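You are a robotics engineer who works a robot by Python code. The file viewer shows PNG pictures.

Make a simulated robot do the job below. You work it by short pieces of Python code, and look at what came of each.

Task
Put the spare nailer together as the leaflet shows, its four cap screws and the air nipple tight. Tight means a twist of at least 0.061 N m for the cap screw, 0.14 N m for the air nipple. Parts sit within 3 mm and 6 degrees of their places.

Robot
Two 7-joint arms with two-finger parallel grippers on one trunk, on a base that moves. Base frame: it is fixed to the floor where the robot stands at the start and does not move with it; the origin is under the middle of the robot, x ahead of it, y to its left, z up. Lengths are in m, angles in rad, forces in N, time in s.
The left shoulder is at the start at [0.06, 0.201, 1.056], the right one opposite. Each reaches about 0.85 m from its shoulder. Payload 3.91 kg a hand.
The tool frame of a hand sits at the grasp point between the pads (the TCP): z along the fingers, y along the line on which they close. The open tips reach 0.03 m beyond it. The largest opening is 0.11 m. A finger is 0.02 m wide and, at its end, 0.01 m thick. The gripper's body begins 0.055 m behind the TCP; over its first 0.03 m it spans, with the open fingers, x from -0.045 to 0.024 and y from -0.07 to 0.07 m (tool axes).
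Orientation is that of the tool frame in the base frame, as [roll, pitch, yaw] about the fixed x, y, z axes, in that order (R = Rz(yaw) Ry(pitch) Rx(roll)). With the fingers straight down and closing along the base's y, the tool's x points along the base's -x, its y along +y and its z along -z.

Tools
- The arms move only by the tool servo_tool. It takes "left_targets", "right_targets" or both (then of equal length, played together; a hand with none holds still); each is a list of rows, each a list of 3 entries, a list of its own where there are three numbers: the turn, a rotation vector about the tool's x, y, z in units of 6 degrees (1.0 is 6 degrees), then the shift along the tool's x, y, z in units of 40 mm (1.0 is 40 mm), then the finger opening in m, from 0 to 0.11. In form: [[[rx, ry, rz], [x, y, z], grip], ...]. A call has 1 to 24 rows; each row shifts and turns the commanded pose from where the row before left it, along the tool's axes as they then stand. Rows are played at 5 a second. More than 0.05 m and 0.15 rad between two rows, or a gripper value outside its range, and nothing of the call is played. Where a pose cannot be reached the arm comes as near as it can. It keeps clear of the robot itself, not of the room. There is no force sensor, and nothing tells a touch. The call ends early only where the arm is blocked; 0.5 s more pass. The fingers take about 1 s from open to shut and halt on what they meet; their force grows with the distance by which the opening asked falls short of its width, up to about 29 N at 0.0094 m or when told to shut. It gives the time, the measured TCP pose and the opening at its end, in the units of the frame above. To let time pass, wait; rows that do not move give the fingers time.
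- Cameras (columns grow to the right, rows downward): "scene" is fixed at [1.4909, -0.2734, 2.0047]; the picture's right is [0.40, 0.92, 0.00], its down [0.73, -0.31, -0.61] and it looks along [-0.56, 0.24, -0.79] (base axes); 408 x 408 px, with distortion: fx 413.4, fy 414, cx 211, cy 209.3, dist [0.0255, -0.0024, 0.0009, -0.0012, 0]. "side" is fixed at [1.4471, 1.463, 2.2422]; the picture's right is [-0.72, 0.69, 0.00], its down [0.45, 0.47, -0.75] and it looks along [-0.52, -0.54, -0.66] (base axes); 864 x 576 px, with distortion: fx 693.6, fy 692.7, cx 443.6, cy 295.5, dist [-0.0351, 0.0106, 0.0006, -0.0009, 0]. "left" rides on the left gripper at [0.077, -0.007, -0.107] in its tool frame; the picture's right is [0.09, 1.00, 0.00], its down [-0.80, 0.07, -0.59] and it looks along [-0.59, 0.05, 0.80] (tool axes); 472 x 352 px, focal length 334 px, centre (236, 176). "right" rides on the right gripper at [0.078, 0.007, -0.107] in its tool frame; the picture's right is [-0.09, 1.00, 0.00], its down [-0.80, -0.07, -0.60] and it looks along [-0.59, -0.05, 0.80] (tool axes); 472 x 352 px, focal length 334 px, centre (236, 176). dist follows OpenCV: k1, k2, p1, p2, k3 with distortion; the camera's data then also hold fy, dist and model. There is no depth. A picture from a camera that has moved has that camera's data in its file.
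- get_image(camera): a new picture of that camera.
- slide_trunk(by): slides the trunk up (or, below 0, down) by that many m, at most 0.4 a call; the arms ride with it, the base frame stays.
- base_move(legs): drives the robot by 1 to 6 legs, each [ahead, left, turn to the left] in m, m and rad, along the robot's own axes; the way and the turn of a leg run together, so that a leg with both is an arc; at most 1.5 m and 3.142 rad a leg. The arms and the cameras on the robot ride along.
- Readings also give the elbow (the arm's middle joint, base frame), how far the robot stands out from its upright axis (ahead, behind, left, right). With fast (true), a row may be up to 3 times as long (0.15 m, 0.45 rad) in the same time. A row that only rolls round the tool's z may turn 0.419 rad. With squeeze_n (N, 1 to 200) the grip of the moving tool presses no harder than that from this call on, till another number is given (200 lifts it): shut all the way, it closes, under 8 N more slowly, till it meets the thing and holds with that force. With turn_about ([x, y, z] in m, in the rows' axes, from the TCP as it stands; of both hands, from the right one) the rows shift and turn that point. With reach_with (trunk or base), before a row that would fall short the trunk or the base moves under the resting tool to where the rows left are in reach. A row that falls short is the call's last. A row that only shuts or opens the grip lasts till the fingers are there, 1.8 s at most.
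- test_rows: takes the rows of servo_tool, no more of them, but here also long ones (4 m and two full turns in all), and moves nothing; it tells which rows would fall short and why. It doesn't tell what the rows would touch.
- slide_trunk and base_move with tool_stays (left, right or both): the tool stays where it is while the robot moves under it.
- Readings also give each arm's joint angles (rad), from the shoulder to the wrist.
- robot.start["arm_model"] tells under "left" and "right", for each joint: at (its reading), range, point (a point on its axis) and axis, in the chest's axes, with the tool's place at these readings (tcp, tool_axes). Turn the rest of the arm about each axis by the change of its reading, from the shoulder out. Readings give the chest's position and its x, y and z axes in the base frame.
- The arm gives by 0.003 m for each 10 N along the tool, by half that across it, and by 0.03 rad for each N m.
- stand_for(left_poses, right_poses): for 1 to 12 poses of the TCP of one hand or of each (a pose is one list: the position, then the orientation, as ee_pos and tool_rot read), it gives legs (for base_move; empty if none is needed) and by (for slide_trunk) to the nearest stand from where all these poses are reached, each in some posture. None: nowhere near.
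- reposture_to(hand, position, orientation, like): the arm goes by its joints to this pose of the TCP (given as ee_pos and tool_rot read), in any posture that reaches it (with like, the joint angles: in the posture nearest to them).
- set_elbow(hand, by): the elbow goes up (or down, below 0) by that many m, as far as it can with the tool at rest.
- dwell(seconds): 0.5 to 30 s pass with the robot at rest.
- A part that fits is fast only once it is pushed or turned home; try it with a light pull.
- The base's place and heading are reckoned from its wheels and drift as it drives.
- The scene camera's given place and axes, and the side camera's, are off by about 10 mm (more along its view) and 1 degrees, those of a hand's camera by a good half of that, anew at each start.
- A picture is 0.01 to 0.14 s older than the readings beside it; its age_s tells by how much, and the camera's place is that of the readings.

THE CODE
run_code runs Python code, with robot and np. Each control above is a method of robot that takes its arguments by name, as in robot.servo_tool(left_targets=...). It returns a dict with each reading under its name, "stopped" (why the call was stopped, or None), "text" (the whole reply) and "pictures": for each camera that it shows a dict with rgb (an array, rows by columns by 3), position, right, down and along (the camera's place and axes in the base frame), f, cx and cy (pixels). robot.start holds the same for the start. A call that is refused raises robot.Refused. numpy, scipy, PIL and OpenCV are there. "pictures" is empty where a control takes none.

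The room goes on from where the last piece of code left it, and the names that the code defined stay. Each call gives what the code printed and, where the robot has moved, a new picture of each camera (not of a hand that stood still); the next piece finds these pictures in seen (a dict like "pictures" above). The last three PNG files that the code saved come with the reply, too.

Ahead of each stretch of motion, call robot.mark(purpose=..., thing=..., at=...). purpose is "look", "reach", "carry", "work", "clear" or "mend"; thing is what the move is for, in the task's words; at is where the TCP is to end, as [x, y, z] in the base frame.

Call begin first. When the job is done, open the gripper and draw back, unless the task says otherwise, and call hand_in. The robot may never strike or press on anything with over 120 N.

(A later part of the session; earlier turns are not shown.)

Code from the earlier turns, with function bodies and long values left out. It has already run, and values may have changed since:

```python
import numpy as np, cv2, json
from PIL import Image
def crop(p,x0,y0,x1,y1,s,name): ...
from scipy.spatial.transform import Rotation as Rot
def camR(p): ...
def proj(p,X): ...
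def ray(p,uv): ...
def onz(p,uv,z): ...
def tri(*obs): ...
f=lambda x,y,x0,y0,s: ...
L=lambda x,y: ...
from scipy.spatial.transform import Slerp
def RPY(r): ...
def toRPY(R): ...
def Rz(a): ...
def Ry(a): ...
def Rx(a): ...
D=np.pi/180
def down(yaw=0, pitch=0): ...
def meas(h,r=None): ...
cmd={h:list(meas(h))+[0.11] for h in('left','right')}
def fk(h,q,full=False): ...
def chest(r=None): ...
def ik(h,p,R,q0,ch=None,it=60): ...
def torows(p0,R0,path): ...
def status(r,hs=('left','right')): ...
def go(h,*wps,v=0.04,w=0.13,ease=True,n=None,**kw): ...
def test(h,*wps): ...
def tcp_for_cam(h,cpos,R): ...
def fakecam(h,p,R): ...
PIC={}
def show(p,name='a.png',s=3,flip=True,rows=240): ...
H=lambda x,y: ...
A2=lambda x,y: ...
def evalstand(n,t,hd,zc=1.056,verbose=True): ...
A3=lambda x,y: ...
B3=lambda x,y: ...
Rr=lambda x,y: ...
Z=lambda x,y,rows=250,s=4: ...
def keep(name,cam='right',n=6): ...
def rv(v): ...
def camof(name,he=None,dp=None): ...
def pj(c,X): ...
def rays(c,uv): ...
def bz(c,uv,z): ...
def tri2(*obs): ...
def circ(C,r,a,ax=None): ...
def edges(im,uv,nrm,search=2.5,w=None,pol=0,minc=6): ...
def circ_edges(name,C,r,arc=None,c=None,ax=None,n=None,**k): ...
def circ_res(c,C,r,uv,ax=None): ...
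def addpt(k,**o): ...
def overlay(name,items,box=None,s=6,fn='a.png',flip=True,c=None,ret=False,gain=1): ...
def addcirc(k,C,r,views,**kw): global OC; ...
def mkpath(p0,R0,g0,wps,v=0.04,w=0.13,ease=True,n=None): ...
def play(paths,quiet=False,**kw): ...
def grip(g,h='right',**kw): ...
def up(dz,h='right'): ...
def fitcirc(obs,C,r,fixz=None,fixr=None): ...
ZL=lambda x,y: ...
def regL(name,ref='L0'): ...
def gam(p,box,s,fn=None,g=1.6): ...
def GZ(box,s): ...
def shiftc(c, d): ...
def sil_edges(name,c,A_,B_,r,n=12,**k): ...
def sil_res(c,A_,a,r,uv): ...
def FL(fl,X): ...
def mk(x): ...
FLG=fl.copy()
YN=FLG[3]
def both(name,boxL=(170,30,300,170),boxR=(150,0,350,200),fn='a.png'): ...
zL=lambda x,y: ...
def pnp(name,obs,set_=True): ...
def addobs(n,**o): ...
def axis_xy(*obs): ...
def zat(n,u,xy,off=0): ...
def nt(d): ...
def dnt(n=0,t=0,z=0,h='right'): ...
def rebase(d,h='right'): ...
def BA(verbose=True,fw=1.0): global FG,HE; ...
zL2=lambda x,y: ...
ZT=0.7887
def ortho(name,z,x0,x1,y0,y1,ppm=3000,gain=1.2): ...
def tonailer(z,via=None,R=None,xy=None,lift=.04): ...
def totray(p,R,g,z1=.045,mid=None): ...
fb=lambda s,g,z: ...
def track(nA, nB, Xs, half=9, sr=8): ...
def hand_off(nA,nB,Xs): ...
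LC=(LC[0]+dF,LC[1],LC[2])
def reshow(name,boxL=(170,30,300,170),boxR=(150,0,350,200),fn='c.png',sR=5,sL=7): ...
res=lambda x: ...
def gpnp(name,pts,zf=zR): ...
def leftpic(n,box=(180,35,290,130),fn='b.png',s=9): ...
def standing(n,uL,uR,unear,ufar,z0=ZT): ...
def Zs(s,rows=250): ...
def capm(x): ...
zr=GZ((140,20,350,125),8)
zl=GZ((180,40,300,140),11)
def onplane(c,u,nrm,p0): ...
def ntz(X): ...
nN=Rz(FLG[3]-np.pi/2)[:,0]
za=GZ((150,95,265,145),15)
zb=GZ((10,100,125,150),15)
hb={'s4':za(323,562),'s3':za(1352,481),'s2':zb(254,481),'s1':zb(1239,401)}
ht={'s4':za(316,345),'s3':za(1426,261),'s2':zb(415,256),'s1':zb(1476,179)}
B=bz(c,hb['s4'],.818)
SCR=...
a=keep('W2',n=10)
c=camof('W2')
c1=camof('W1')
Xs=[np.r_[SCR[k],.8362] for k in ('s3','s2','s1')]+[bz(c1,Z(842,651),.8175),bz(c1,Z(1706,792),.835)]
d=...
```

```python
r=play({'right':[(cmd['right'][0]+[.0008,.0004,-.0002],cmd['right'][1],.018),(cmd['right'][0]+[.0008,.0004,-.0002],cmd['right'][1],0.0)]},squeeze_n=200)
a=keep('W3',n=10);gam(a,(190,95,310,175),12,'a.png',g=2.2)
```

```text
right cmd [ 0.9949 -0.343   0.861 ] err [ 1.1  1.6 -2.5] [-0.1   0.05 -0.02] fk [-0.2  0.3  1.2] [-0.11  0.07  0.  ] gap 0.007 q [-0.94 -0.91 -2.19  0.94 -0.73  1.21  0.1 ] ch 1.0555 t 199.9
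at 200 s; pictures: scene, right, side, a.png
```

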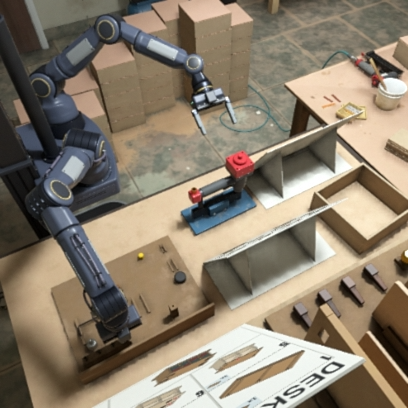

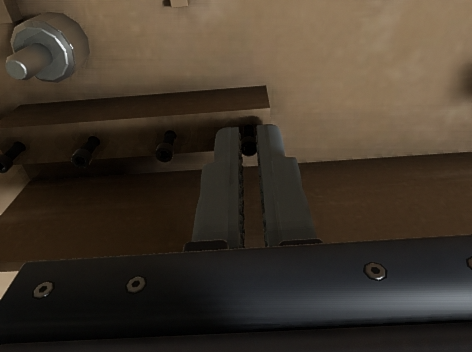

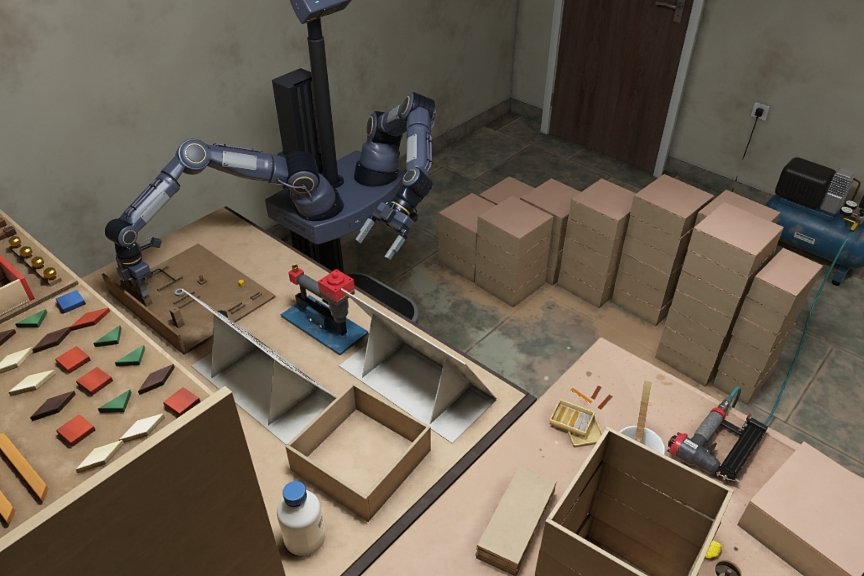

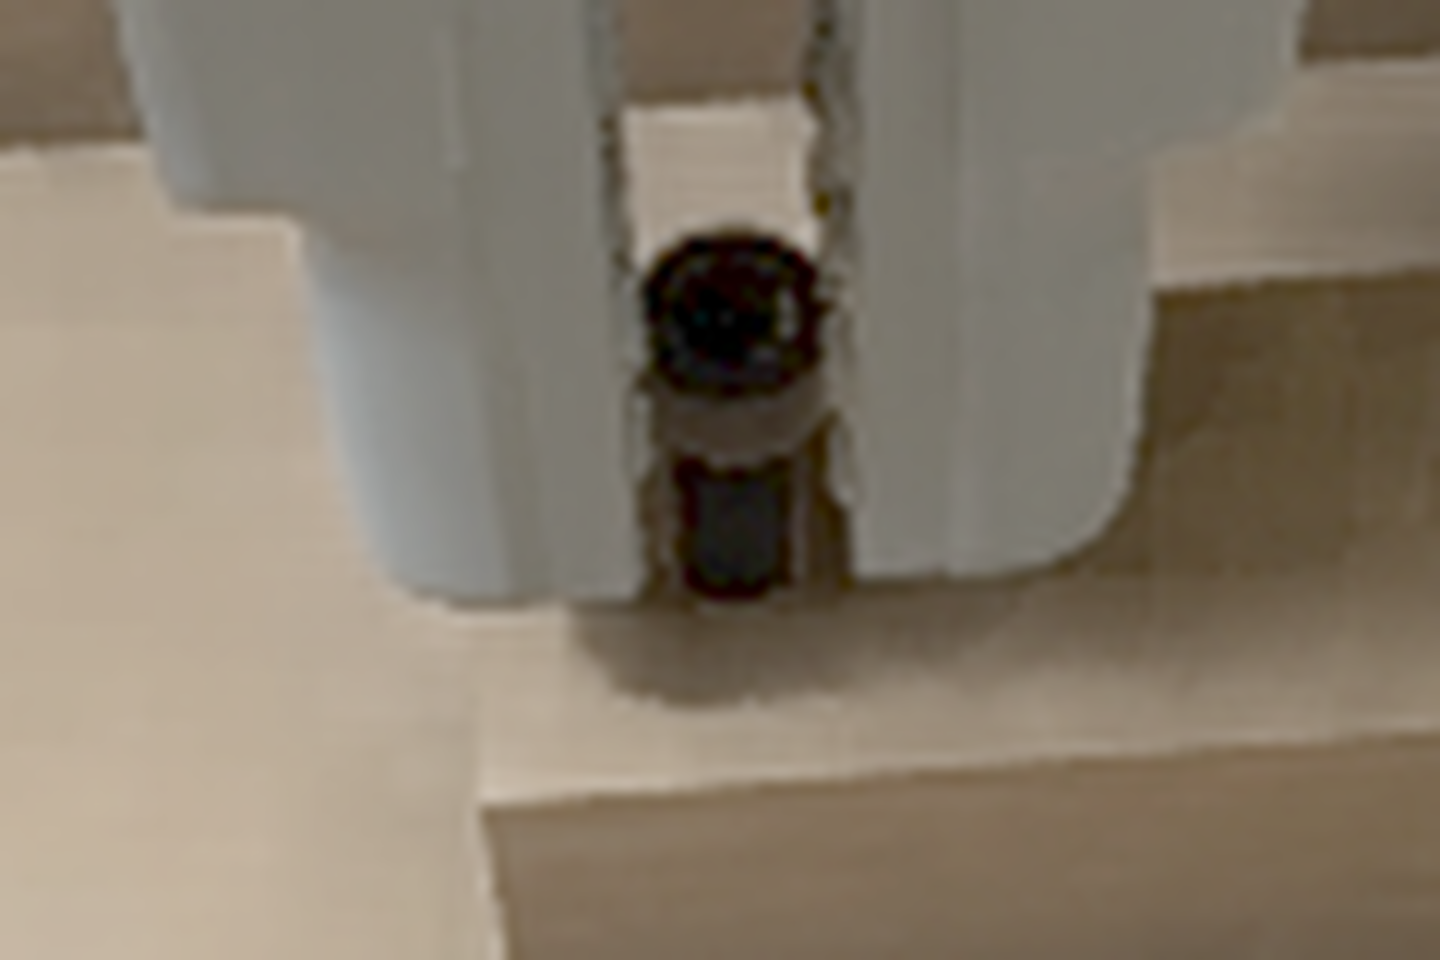

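```python
ZC=1.0022
HO={k:FL(FLG,(s[0]*.028,s[1]*.028,0))[0][:2] for k,s in {'pp':(1,1),'mm':(-1,-1),'pm':(1,-1),'mp':(-1,1)}.items()}
def screw_carry(k,off=(-.001,-.0005),z=1.080,R=None,via=None):
    R=down(YN) if R is None else R
    p=cmd['right'][0];R0=cmd['right'][1];sl=Slerp([0,1],Rot.from_matrix([R0,R]));xy=HO[k]+off
    robot.mark(purpose='carry',thing='cap screw',at=[*xy,1.036])
    via=via if via is not None else [xy[0]+.045,xy[1]-.13,1.118]
    W=[(p+[0,0,.036],None),(p+[-.012,.008,.07],None),([0.86,-0.25,1.03],sl(.3).as_matrix()),([0.75,-0.09,1.10],sl(.65).as_matrix()),(via,sl(.9).as_matrix()),([*xy,z+.022],R),([*xy,z],R)]
    return go('right',*W,v=[.014,.035,.047,.047,.047,.036,.01])
r=screw_carry('pp')
def look2(n,boxR=(190,60,310,170),boxL=(185,75,295,165),sR=8,sL=9):
    a=keep(n,n=8);b=keep('L'+n,'left',8);d,cc=regL('L'+n);b['lc']=shiftc(LC,d)
    A_=gam(a,boxR,sR,g=1.9);B_=gam(b,boxL,sL,g=1.6)
    h=max(len(A_),len(B_));pad=lambda m:np.pad(m,((0,h-len(m)),(0,0),(0,0)))
    Image.fromarray(np.hstack([pad(A_),pad(B_)])).save('a.png')
    global zr,zl
    zr=GZ(boxR,sR);_l=GZ(boxL,sL);w=A_.shape[1];zl=lambda x,y:_l(x-w,y)
    print('left shift',d,'split',w)
look2('H32')
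```

```text
right cmd [0.6567 0.2188 1.08  ] err [0.7 1.3 0.6] [ 0.15  0.17 -0.06] fk [ 0.3 -0.9  3. ] [ 0.32  0.15 -0.04] gap 0.007 q [ 0.09  0.7  -0.79  0.8   0.21  1.56 -0.66] ch 1.0561 t 205.8 
left shift [-0.5496  0.5942] split 960
at 206 s; pictures: scene, right, side, a.png
```

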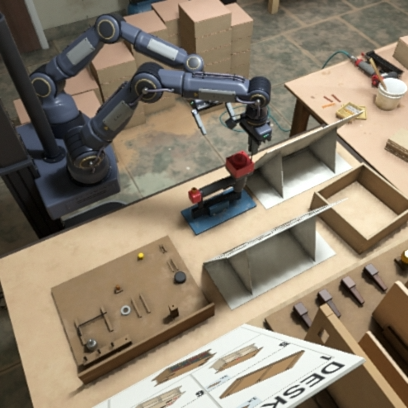

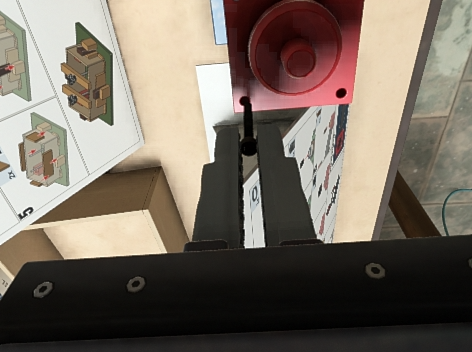

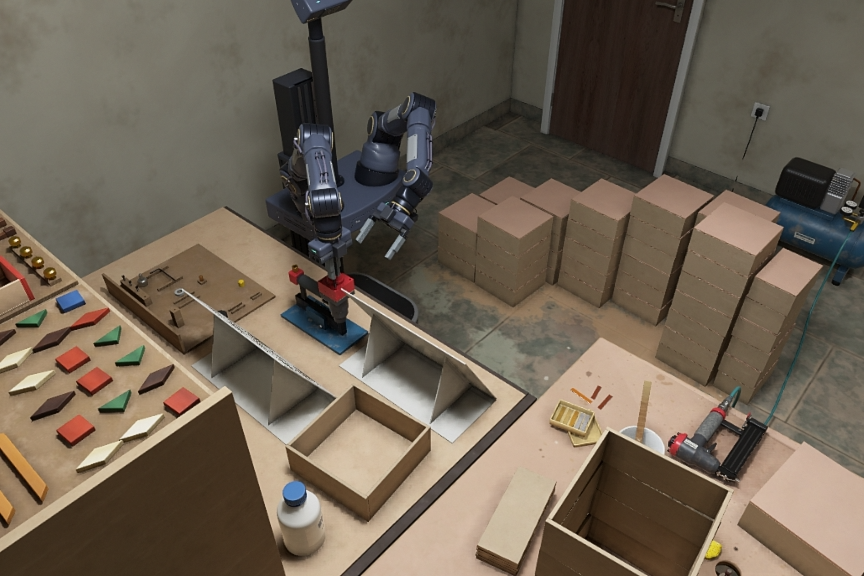

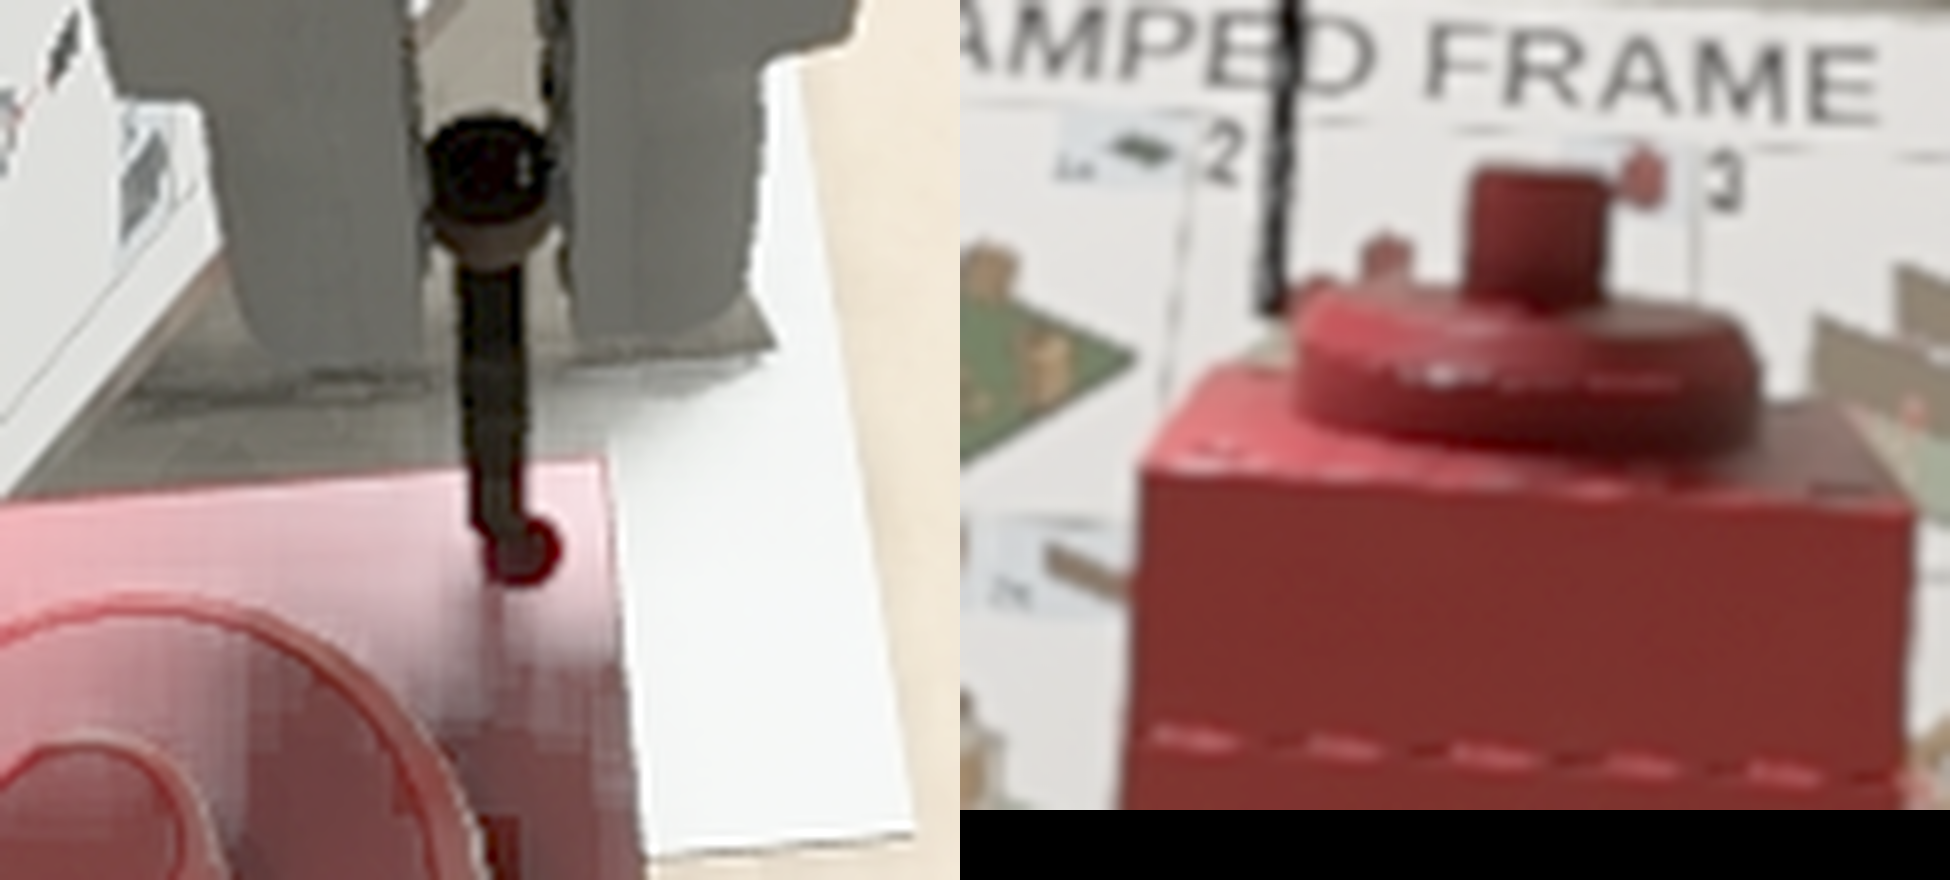

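```python
cl=camof('LH32');c=camof('H32')
for u in [(1143,466),(1917,513)]: print(u,ntz(onplane(cl,zl(*u),nN,FLG[:3]-.035*nN)))
for u in [(1272,316),(1288,0)]: print('screw L',u,ntz(onplane(cl,zl(*u),nN,FLG[:3]+.027*nN)))
print('stub top',ntz(onplane(cl,zl(1541,168),nN,FLG[:3])),'stub edges',ntz(onplane(cl,zl(1467,240),nN,FLG[:3])),ntz(onplane(cl,zl(1609,240),nN,FLG[:3])))
print('boss',ntz(onplane(cl,zl(1294,380),nN,FLG[:3])),ntz(onplane(cl,zl(1761,400),nN,FLG[:3])),'boss top near',ntz(onplane(cl,zl(1530,325),nN,FLG[:3]-.019*nN)))
H=bz(c,zr(523,552),1.0015);print('hole R',ntz(H),'corner',ntz(bz(c,zr(606,457),1.0015)))
print('hole d',np.linalg.norm(bz(c,zr(484,552),1.0015)-bz(c,zr(562,552),1.0015)))
for z in(1.006,1.007,1.008):print('tip R',z,ntz(bz(c,zr(497,518),z)))
print('head R',ntz(bz(c,zr(489,168),1.054)), 'tcp',ntz(cmd['right'][0]))
gam(PIC['LH32'],(215,100,295,200),11,'b.png',g=1.5)
```

```text
(1143, 466) [-35.    34.25  39.73]
(1917, 513) [-35.   -34.29  39.97]
screw L (1272, 316) [27.   27.57 46.  ]
screw L (1288, 0) [27.   28.09 80.47]
stub top [-0.   -0.01 65.82] stub edges [-0.    6.92 58.16] [-0.   -7.27 59.07]
boss [-0.   23.29 43.1 ] [ -0.   -23.47  44.1 ] boss top near [-19.     0.54  52.39]
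hole R [28.14 26.05 37.9 ] corner [35.06 33.1  37.9 ]
hole d 0.005799973350993589
tip R 1.006 [26.35 26.94 42.4 ]
tip R 1.007 [26.33 26.5  43.4 ]
tip R 1.008 [26.32 26.06 44.4 ]
head R [26.79 27.73 90.4 ] tcp [ 26.95  27.63 116.4 ]
at 206 s; pictures: b.png
```

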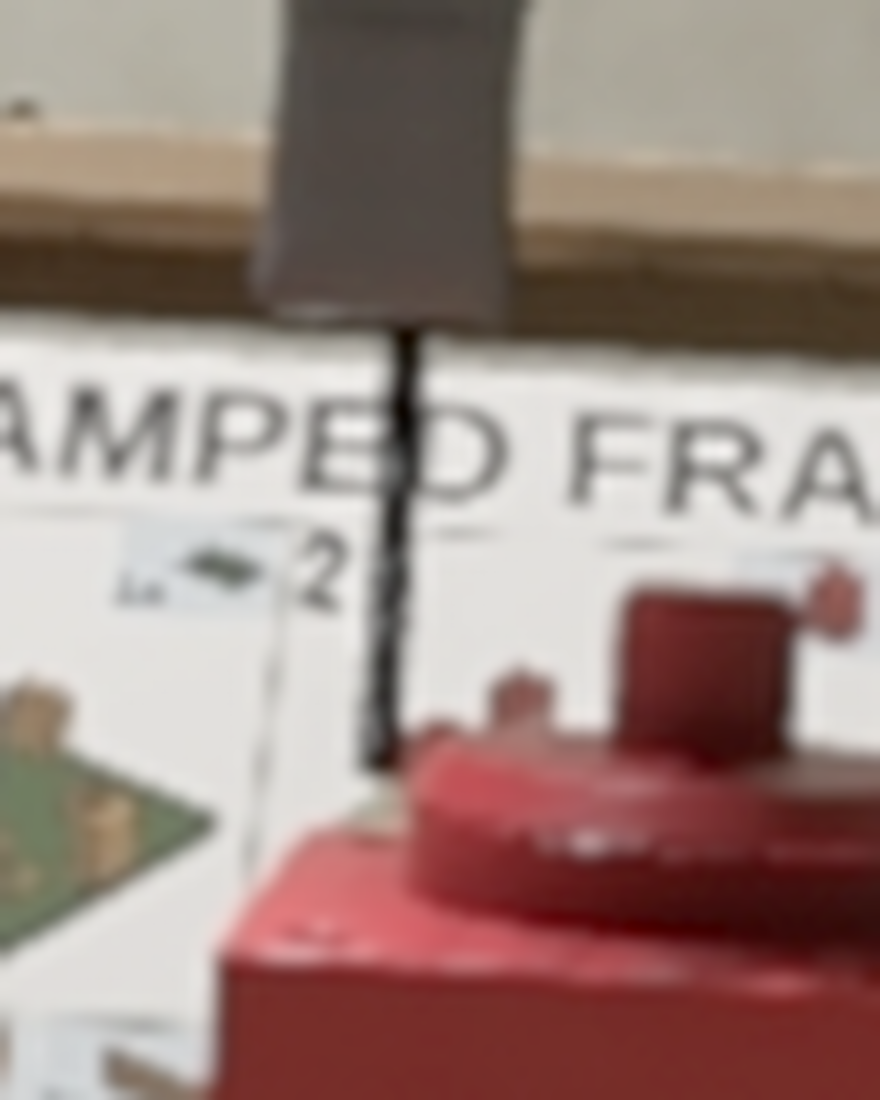

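```python
r=go('right',(dnt(1.5,.3,-4),None),n=2)
look2('H33',boxR=(215,75,285,165),sR=10)
```

```text
right cmd [0.6582 0.2193 1.076 ] err [ 1.5  0.8 -0.5] [ 0.35  0.01 -0.12] fk [ 1.7 -1.3  2.6] [ 0.43  0.03 -0.11] gap 0.007 q [ 0.09  0.7  -0.78  0.81  0.21  1.54 -0.67] ch 1.0561 t 206.6 
left shift [-0.4393  0.593 ] split 700
at 207 s; pictures: scene, right, side, a.png
```

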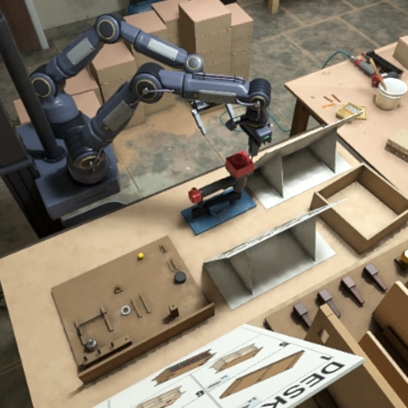

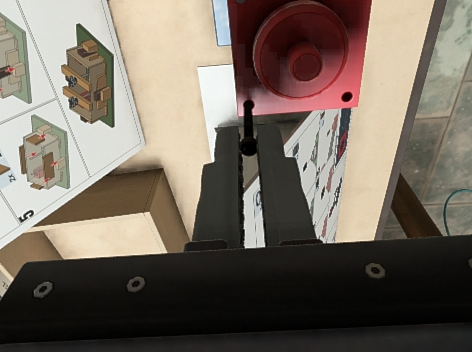

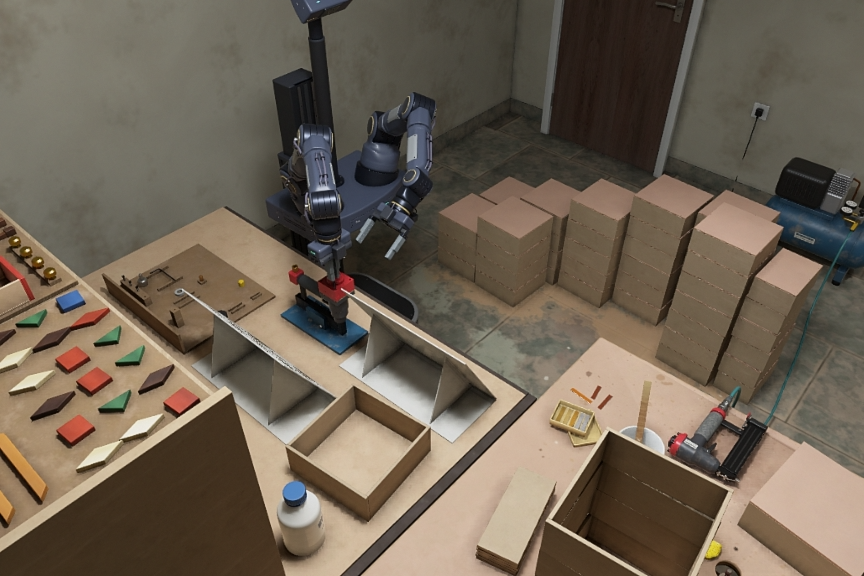

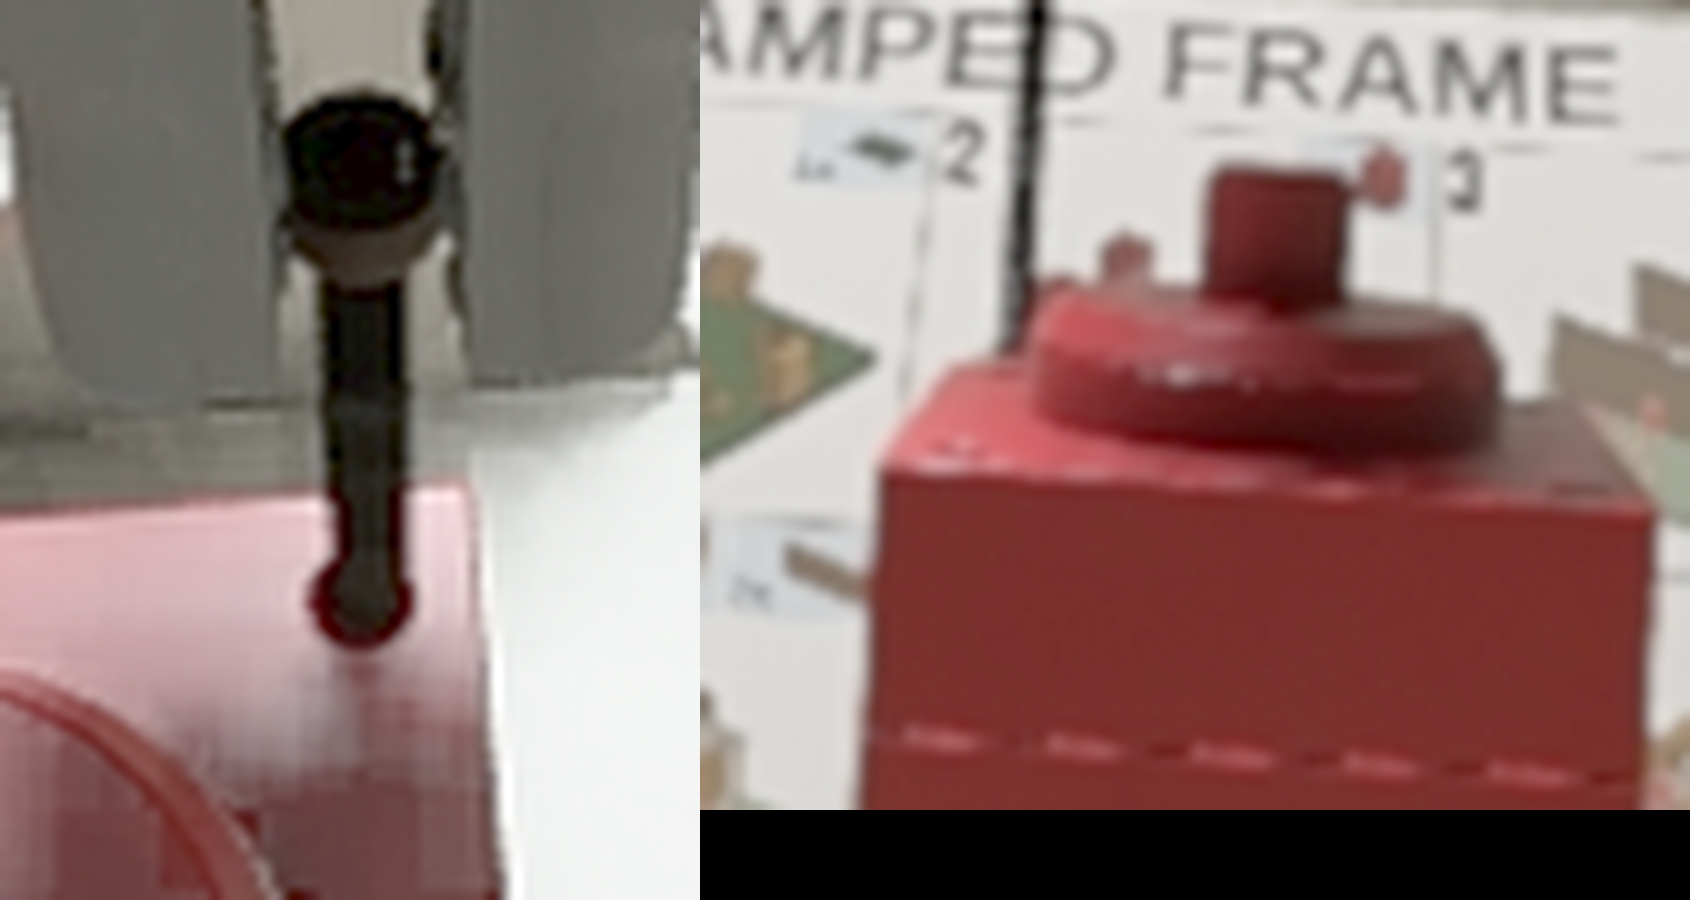

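```python
r=go('right',(dnt(-.4,.4,-1),None),(dnt(-.4,.4,-8),None),v=[.001,.003])
look2('H34',boxR=(215,75,285,165),sR=10,boxL=(205,90,295,185))
```

```text
right cmd [0.6577 0.2196 1.068 ] err [ 1.7 -0.1 -0.6] [ 0.23 -0.01 -0.12] fk [ 1.4 -1.6  2. ] [ 0.29  0.04 -0.1 ] gap 0.007 q [ 0.09  0.71 -0.78  0.84  0.21  1.52 -0.67] ch 1.0561 t 208.1 
left shift [-0.4701  0.5197] split 700
at 208 s; pictures: scene, right, side, a.png
```

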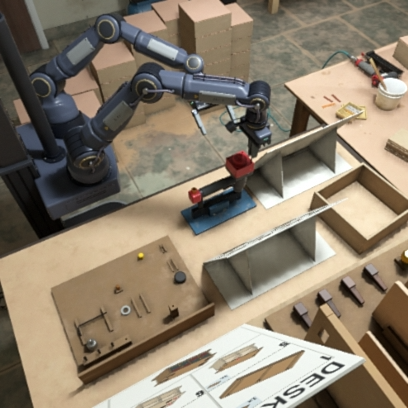

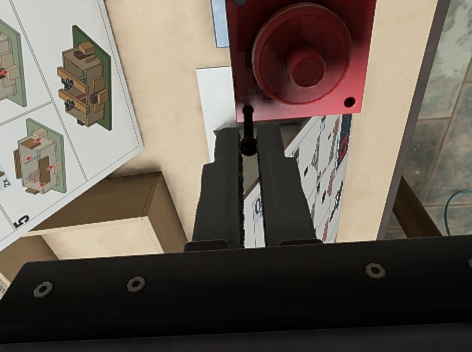

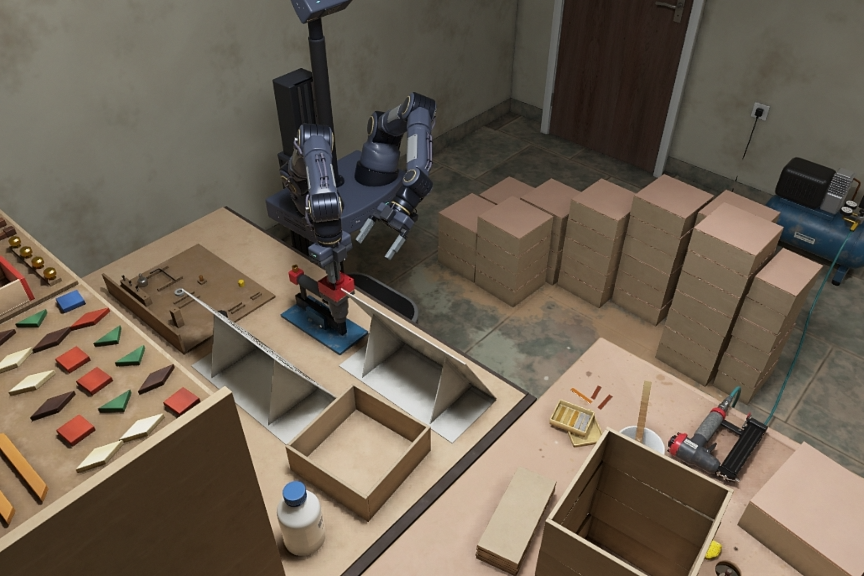

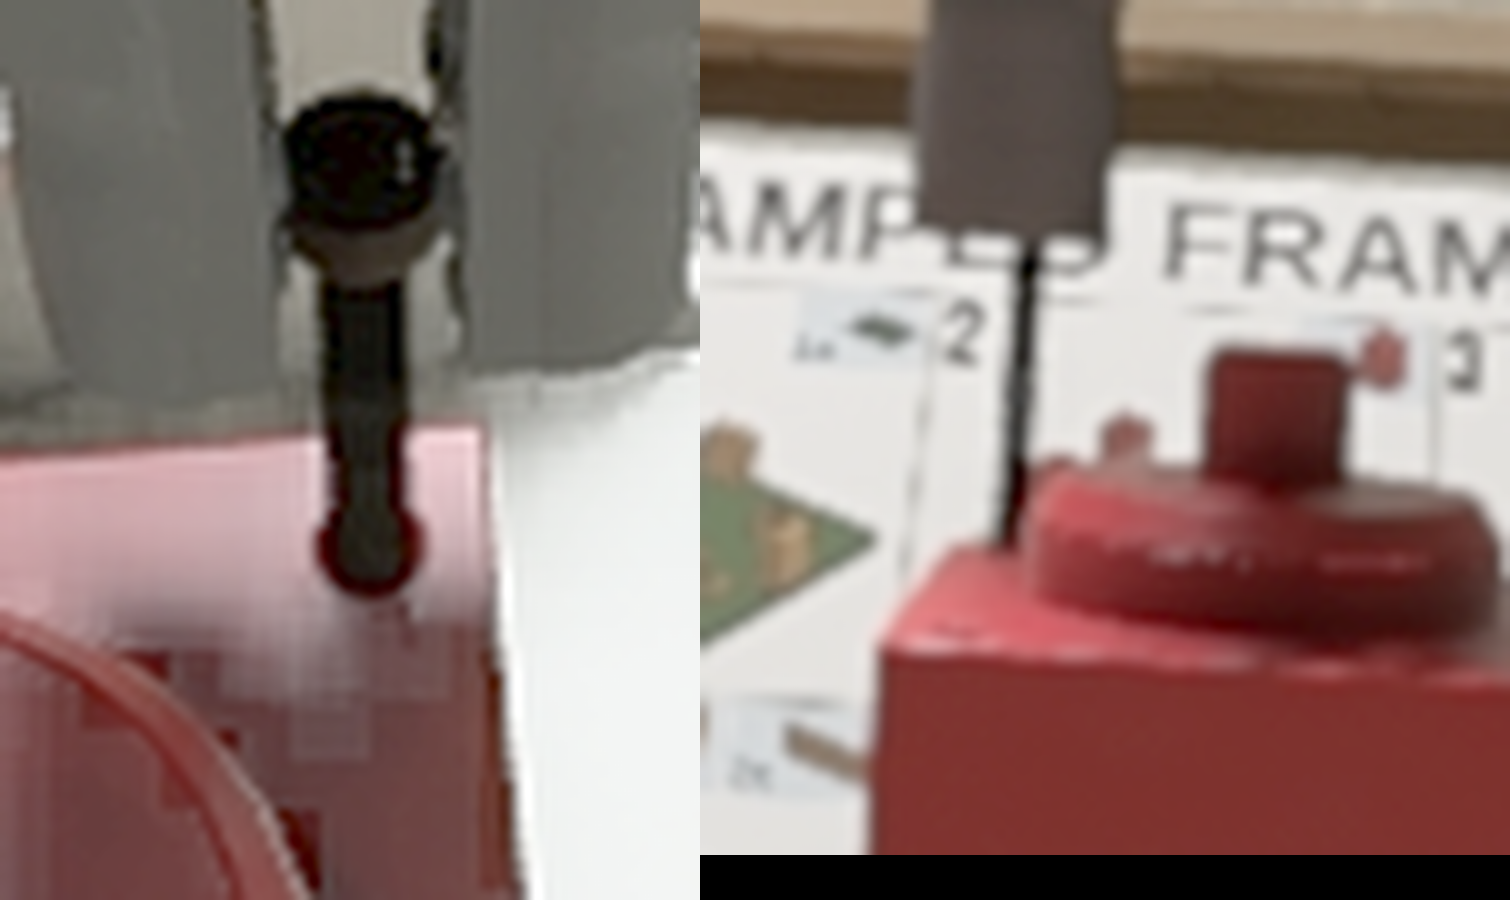

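```python
cl=camof('LH34');print('fingertip',ntz(onplane(cl,zl(1015,237),nN,FLG[:3]+.019*nN)))
p=dnt(0,0,-31)
W=[(p,down(215*D))]
test('right',*W)
r=go('right',*W,w=.14,v=.004)
look2('H35',boxR=(170,60,330,190),sR=6,boxL=(205,70,295,165))
```

```text
fingertip [19.   28.49 74.55]
every row is in reach
right cmd [0.6577 0.2196 1.037 ] err [ 0.9 -0.   1.4] [0.03 0.02 0.18] fk [-0.  -1.6  3.2] [-0.    0.15  0.15] gap 0.007 q [ 0.23  0.66 -0.43  0.91 -0.03  1.43 -2.62] ch 1.0569 t 211.7 
left shift [-0.5952  0.1699] split 960
at 212 s; pictures: scene, right, side, a.png
```

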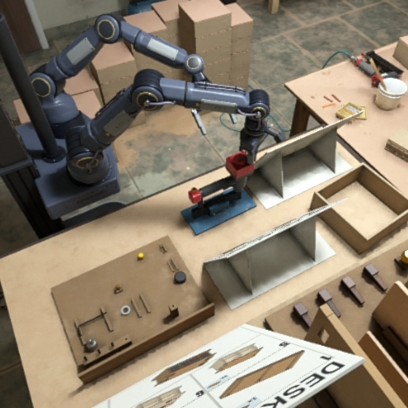

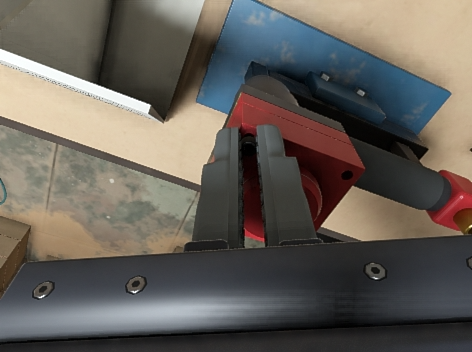

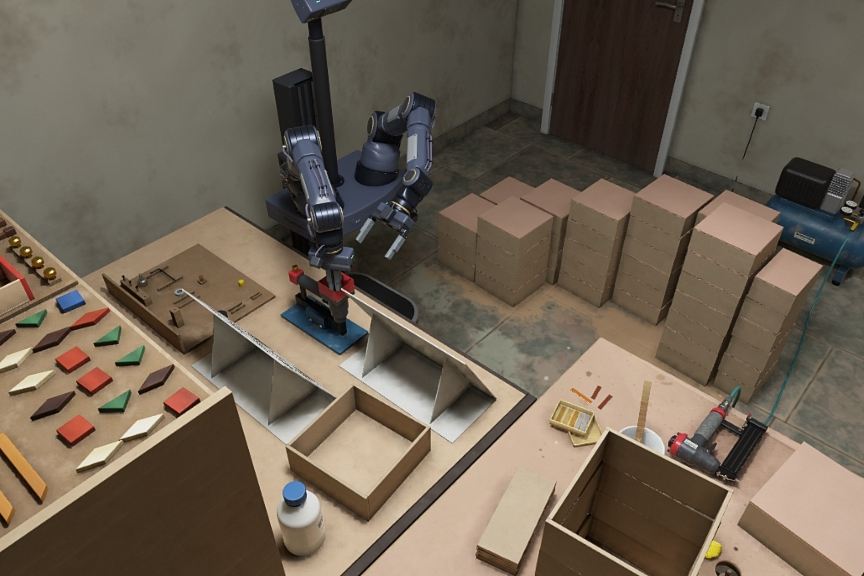

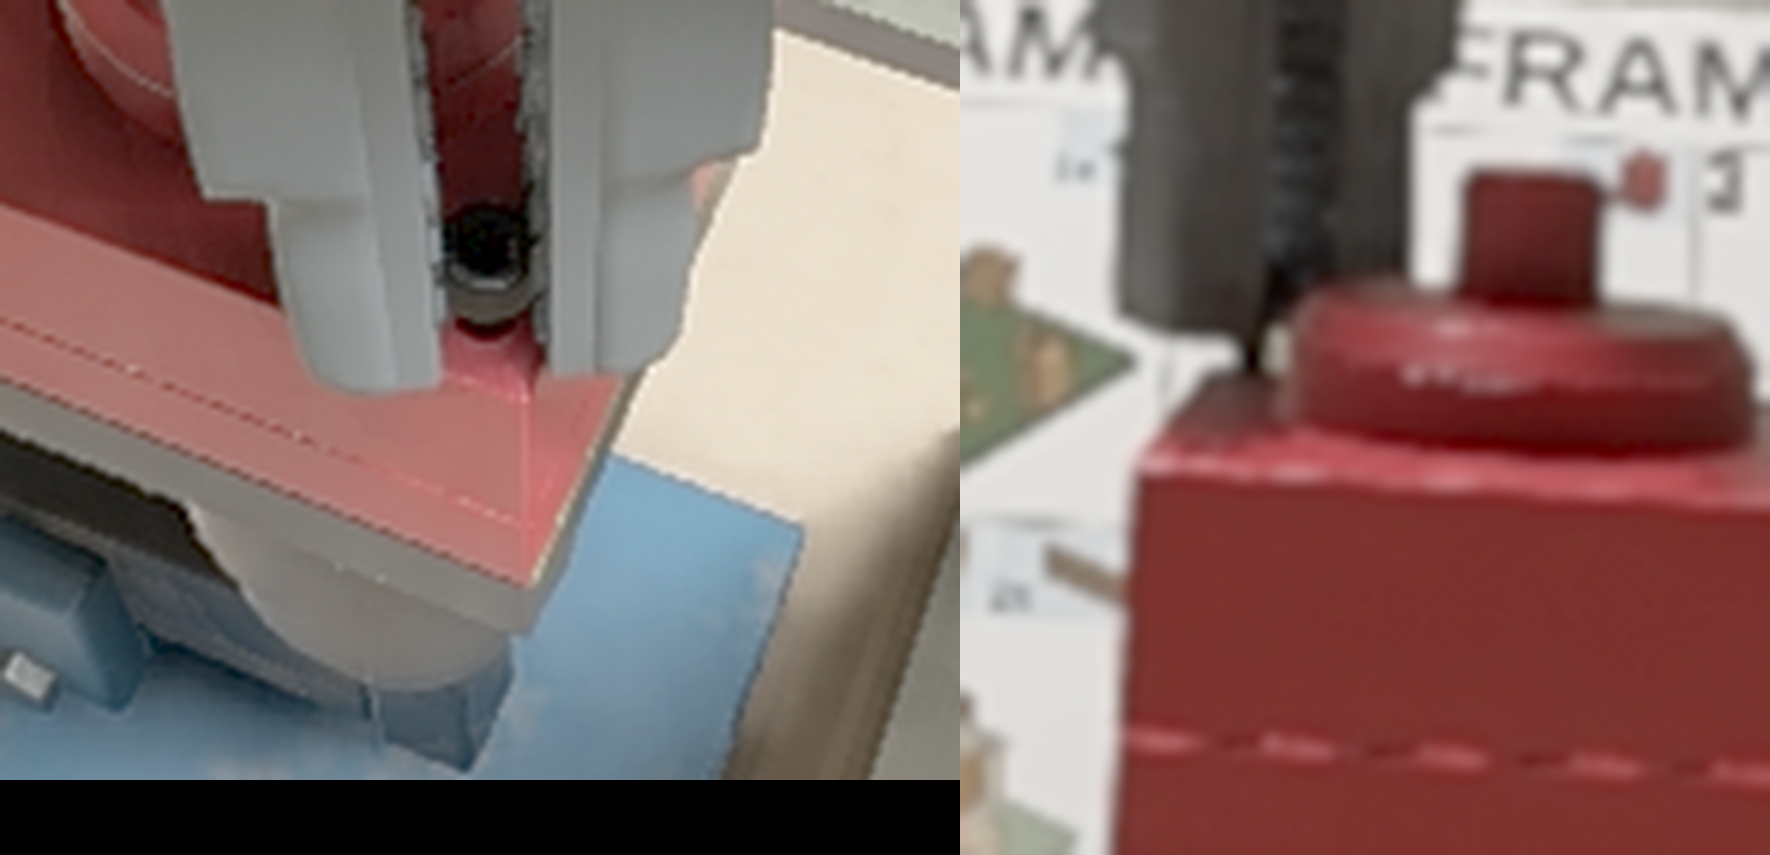

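```python
cl=camof('LH35')
print('fingertip',ntz(onplane(cl,zl(1200,335),nN,FLG[:3]+.02*nN)),'shank',ntz(onplane(cl,zl(1255,358),nN,FLG[:3]+.028*nN)))
print('finger outer',ntz(onplane(cl,zl(1120,250),nN,FLG[:3]+.033*nN)),ntz(onplane(cl,zl(1410,200),nN,FLG[:3]+.023*nN)))
gam(PIC['H35'],(200,60,380,200),9,'b.png',g=1.9)
gam(PIC['LH35'],(180,40,300,160),10,'c.png',g=1.9)
```

```text
fingertip [20.   34.73 44.74] shank [28.   29.25 41.58]
finger outer [33.   45.32 51.87] [23.   13.37 60.28]
at 212 s; pictures: b.png, c.png
```

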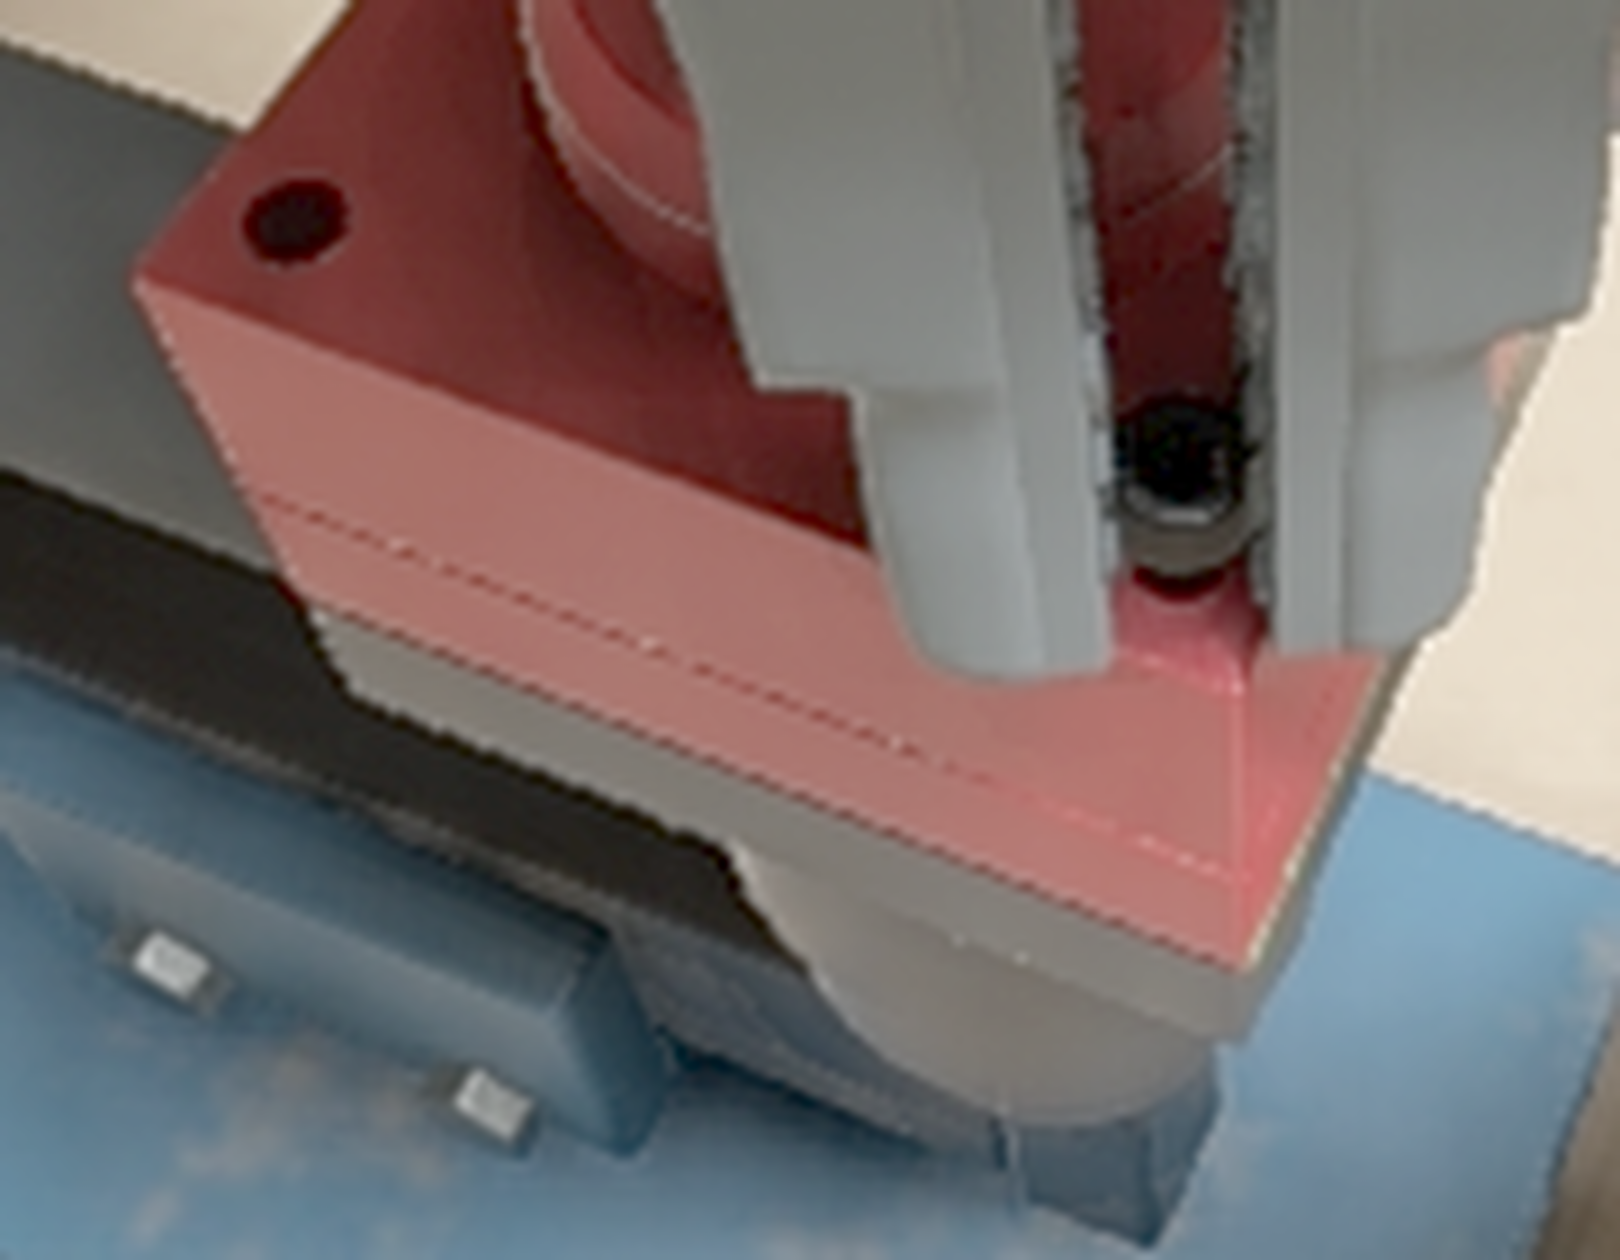

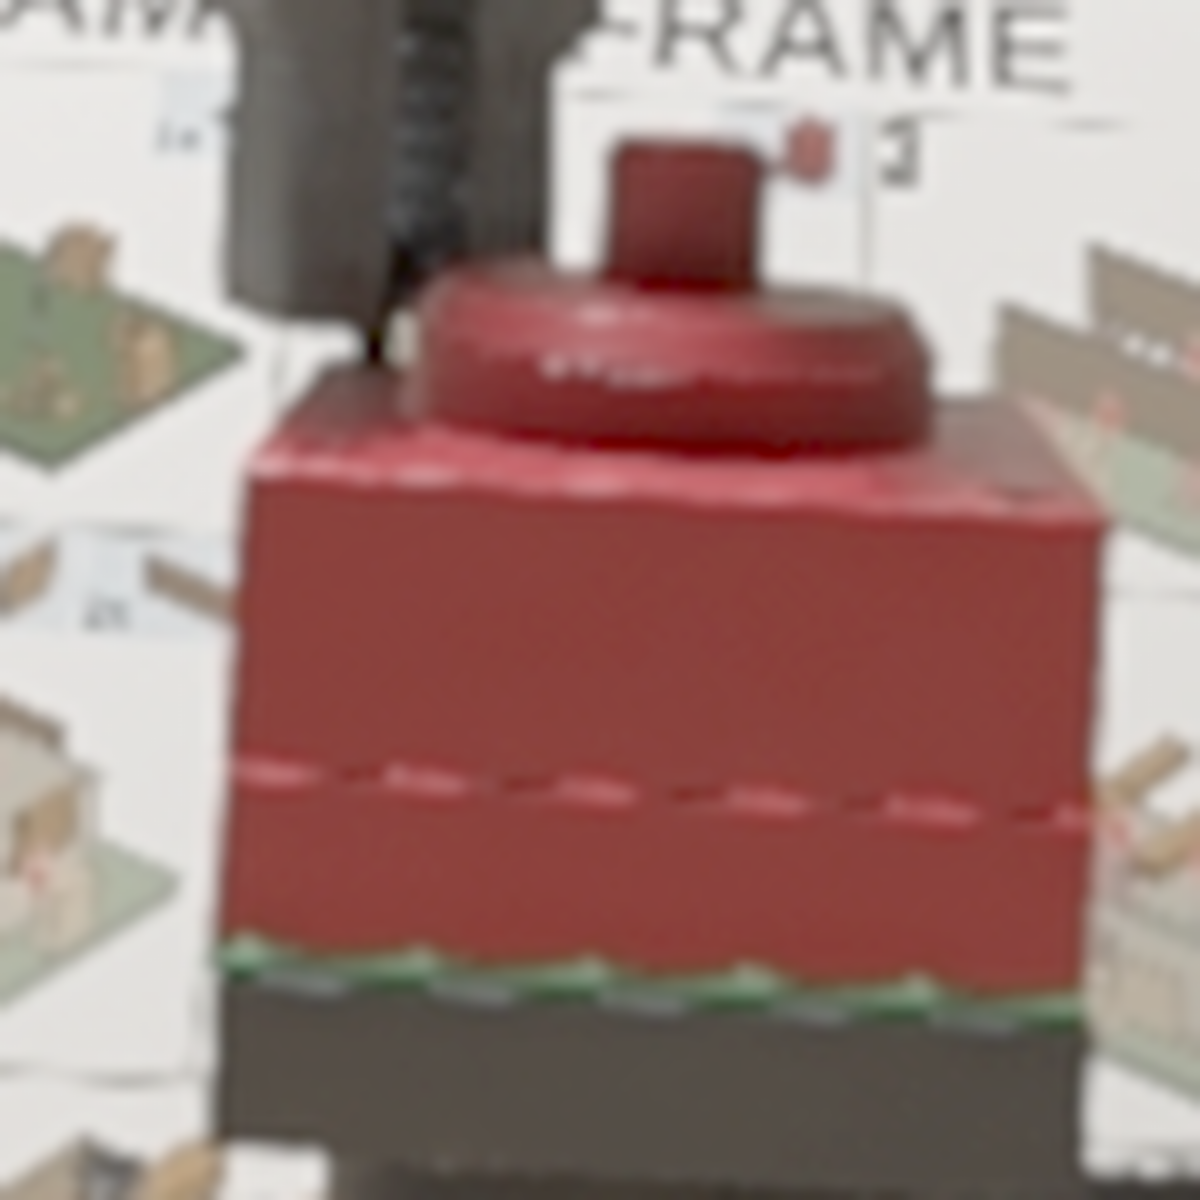

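```python
zz=GZ((200,60,380,200),9)
ZCr=.0399
obs=[(FL(FLG,X),zz(*u)) for X,u in [((.035,-.035,ZCr),(131,281)),((.028,-.028,ZCr),(296,221)),((.035,.035,ZCr),(1240,690)),((.035,.035,.0018),(1242,973)),((.035,-.035,.0018),(309,606)),((.035,.035,-.0132),(1243,1045)),((.035,-.035,-.0132),(353,695))]]
d=pnp('H35',obs);c=camof('H35')
print('tcp',ntz(cmd['right'][0]+d[:3]))
for z in (.048,.049,.050): print('head',ntz(bz(c,zz(1181,456),FLG[2]+z)))
```

```text
H35 hand offset mm [0.21 0.93 2.45] deg [-0.18  0.01 -0.1 ] res [ 0.   0.1 -0.5 -0.7  0.1 -0.2 -0.2  0.7  0.9  1.1 -0.2 -0.7 -0.1 -0.1]
tcp [28.38 29.21 75.85]
head [27.15 28.43 48.  ]
head [27.7  28.69 49.  ]
head [28.25 28.95 50.  ]
at 212 s; pictures: none, as the robot has not moved
```

```python
robot.mark(purpose='work',thing='cap screw',at=list(dnt(-.2,-.9,-4.5)))
r=go('right',(dnt(-.2,-.9,-1),None),(dnt(-.2,-.9,-4.5),None),v=[.0015,.002])
look2('H36',boxR=(200,90,300,180),sR=9,boxL=(225,75,295,145),sL=12)
```

```text
right cmd [0.6576 0.2187 1.0325] err [-1.7  0.5  3.5] [-0.16  0.17 -0.11] fk [ 0.1 -2.2  3.9] [-0.04  0.11 -0.09] gap 0.007 q [ 0.23  0.66 -0.43  0.92 -0.04  1.41 -2.61] ch 1.0569 t 212.6 
left shift [-0.4     0.0733] split 900
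at 213 s; pictures: scene, right, side, a.png
```

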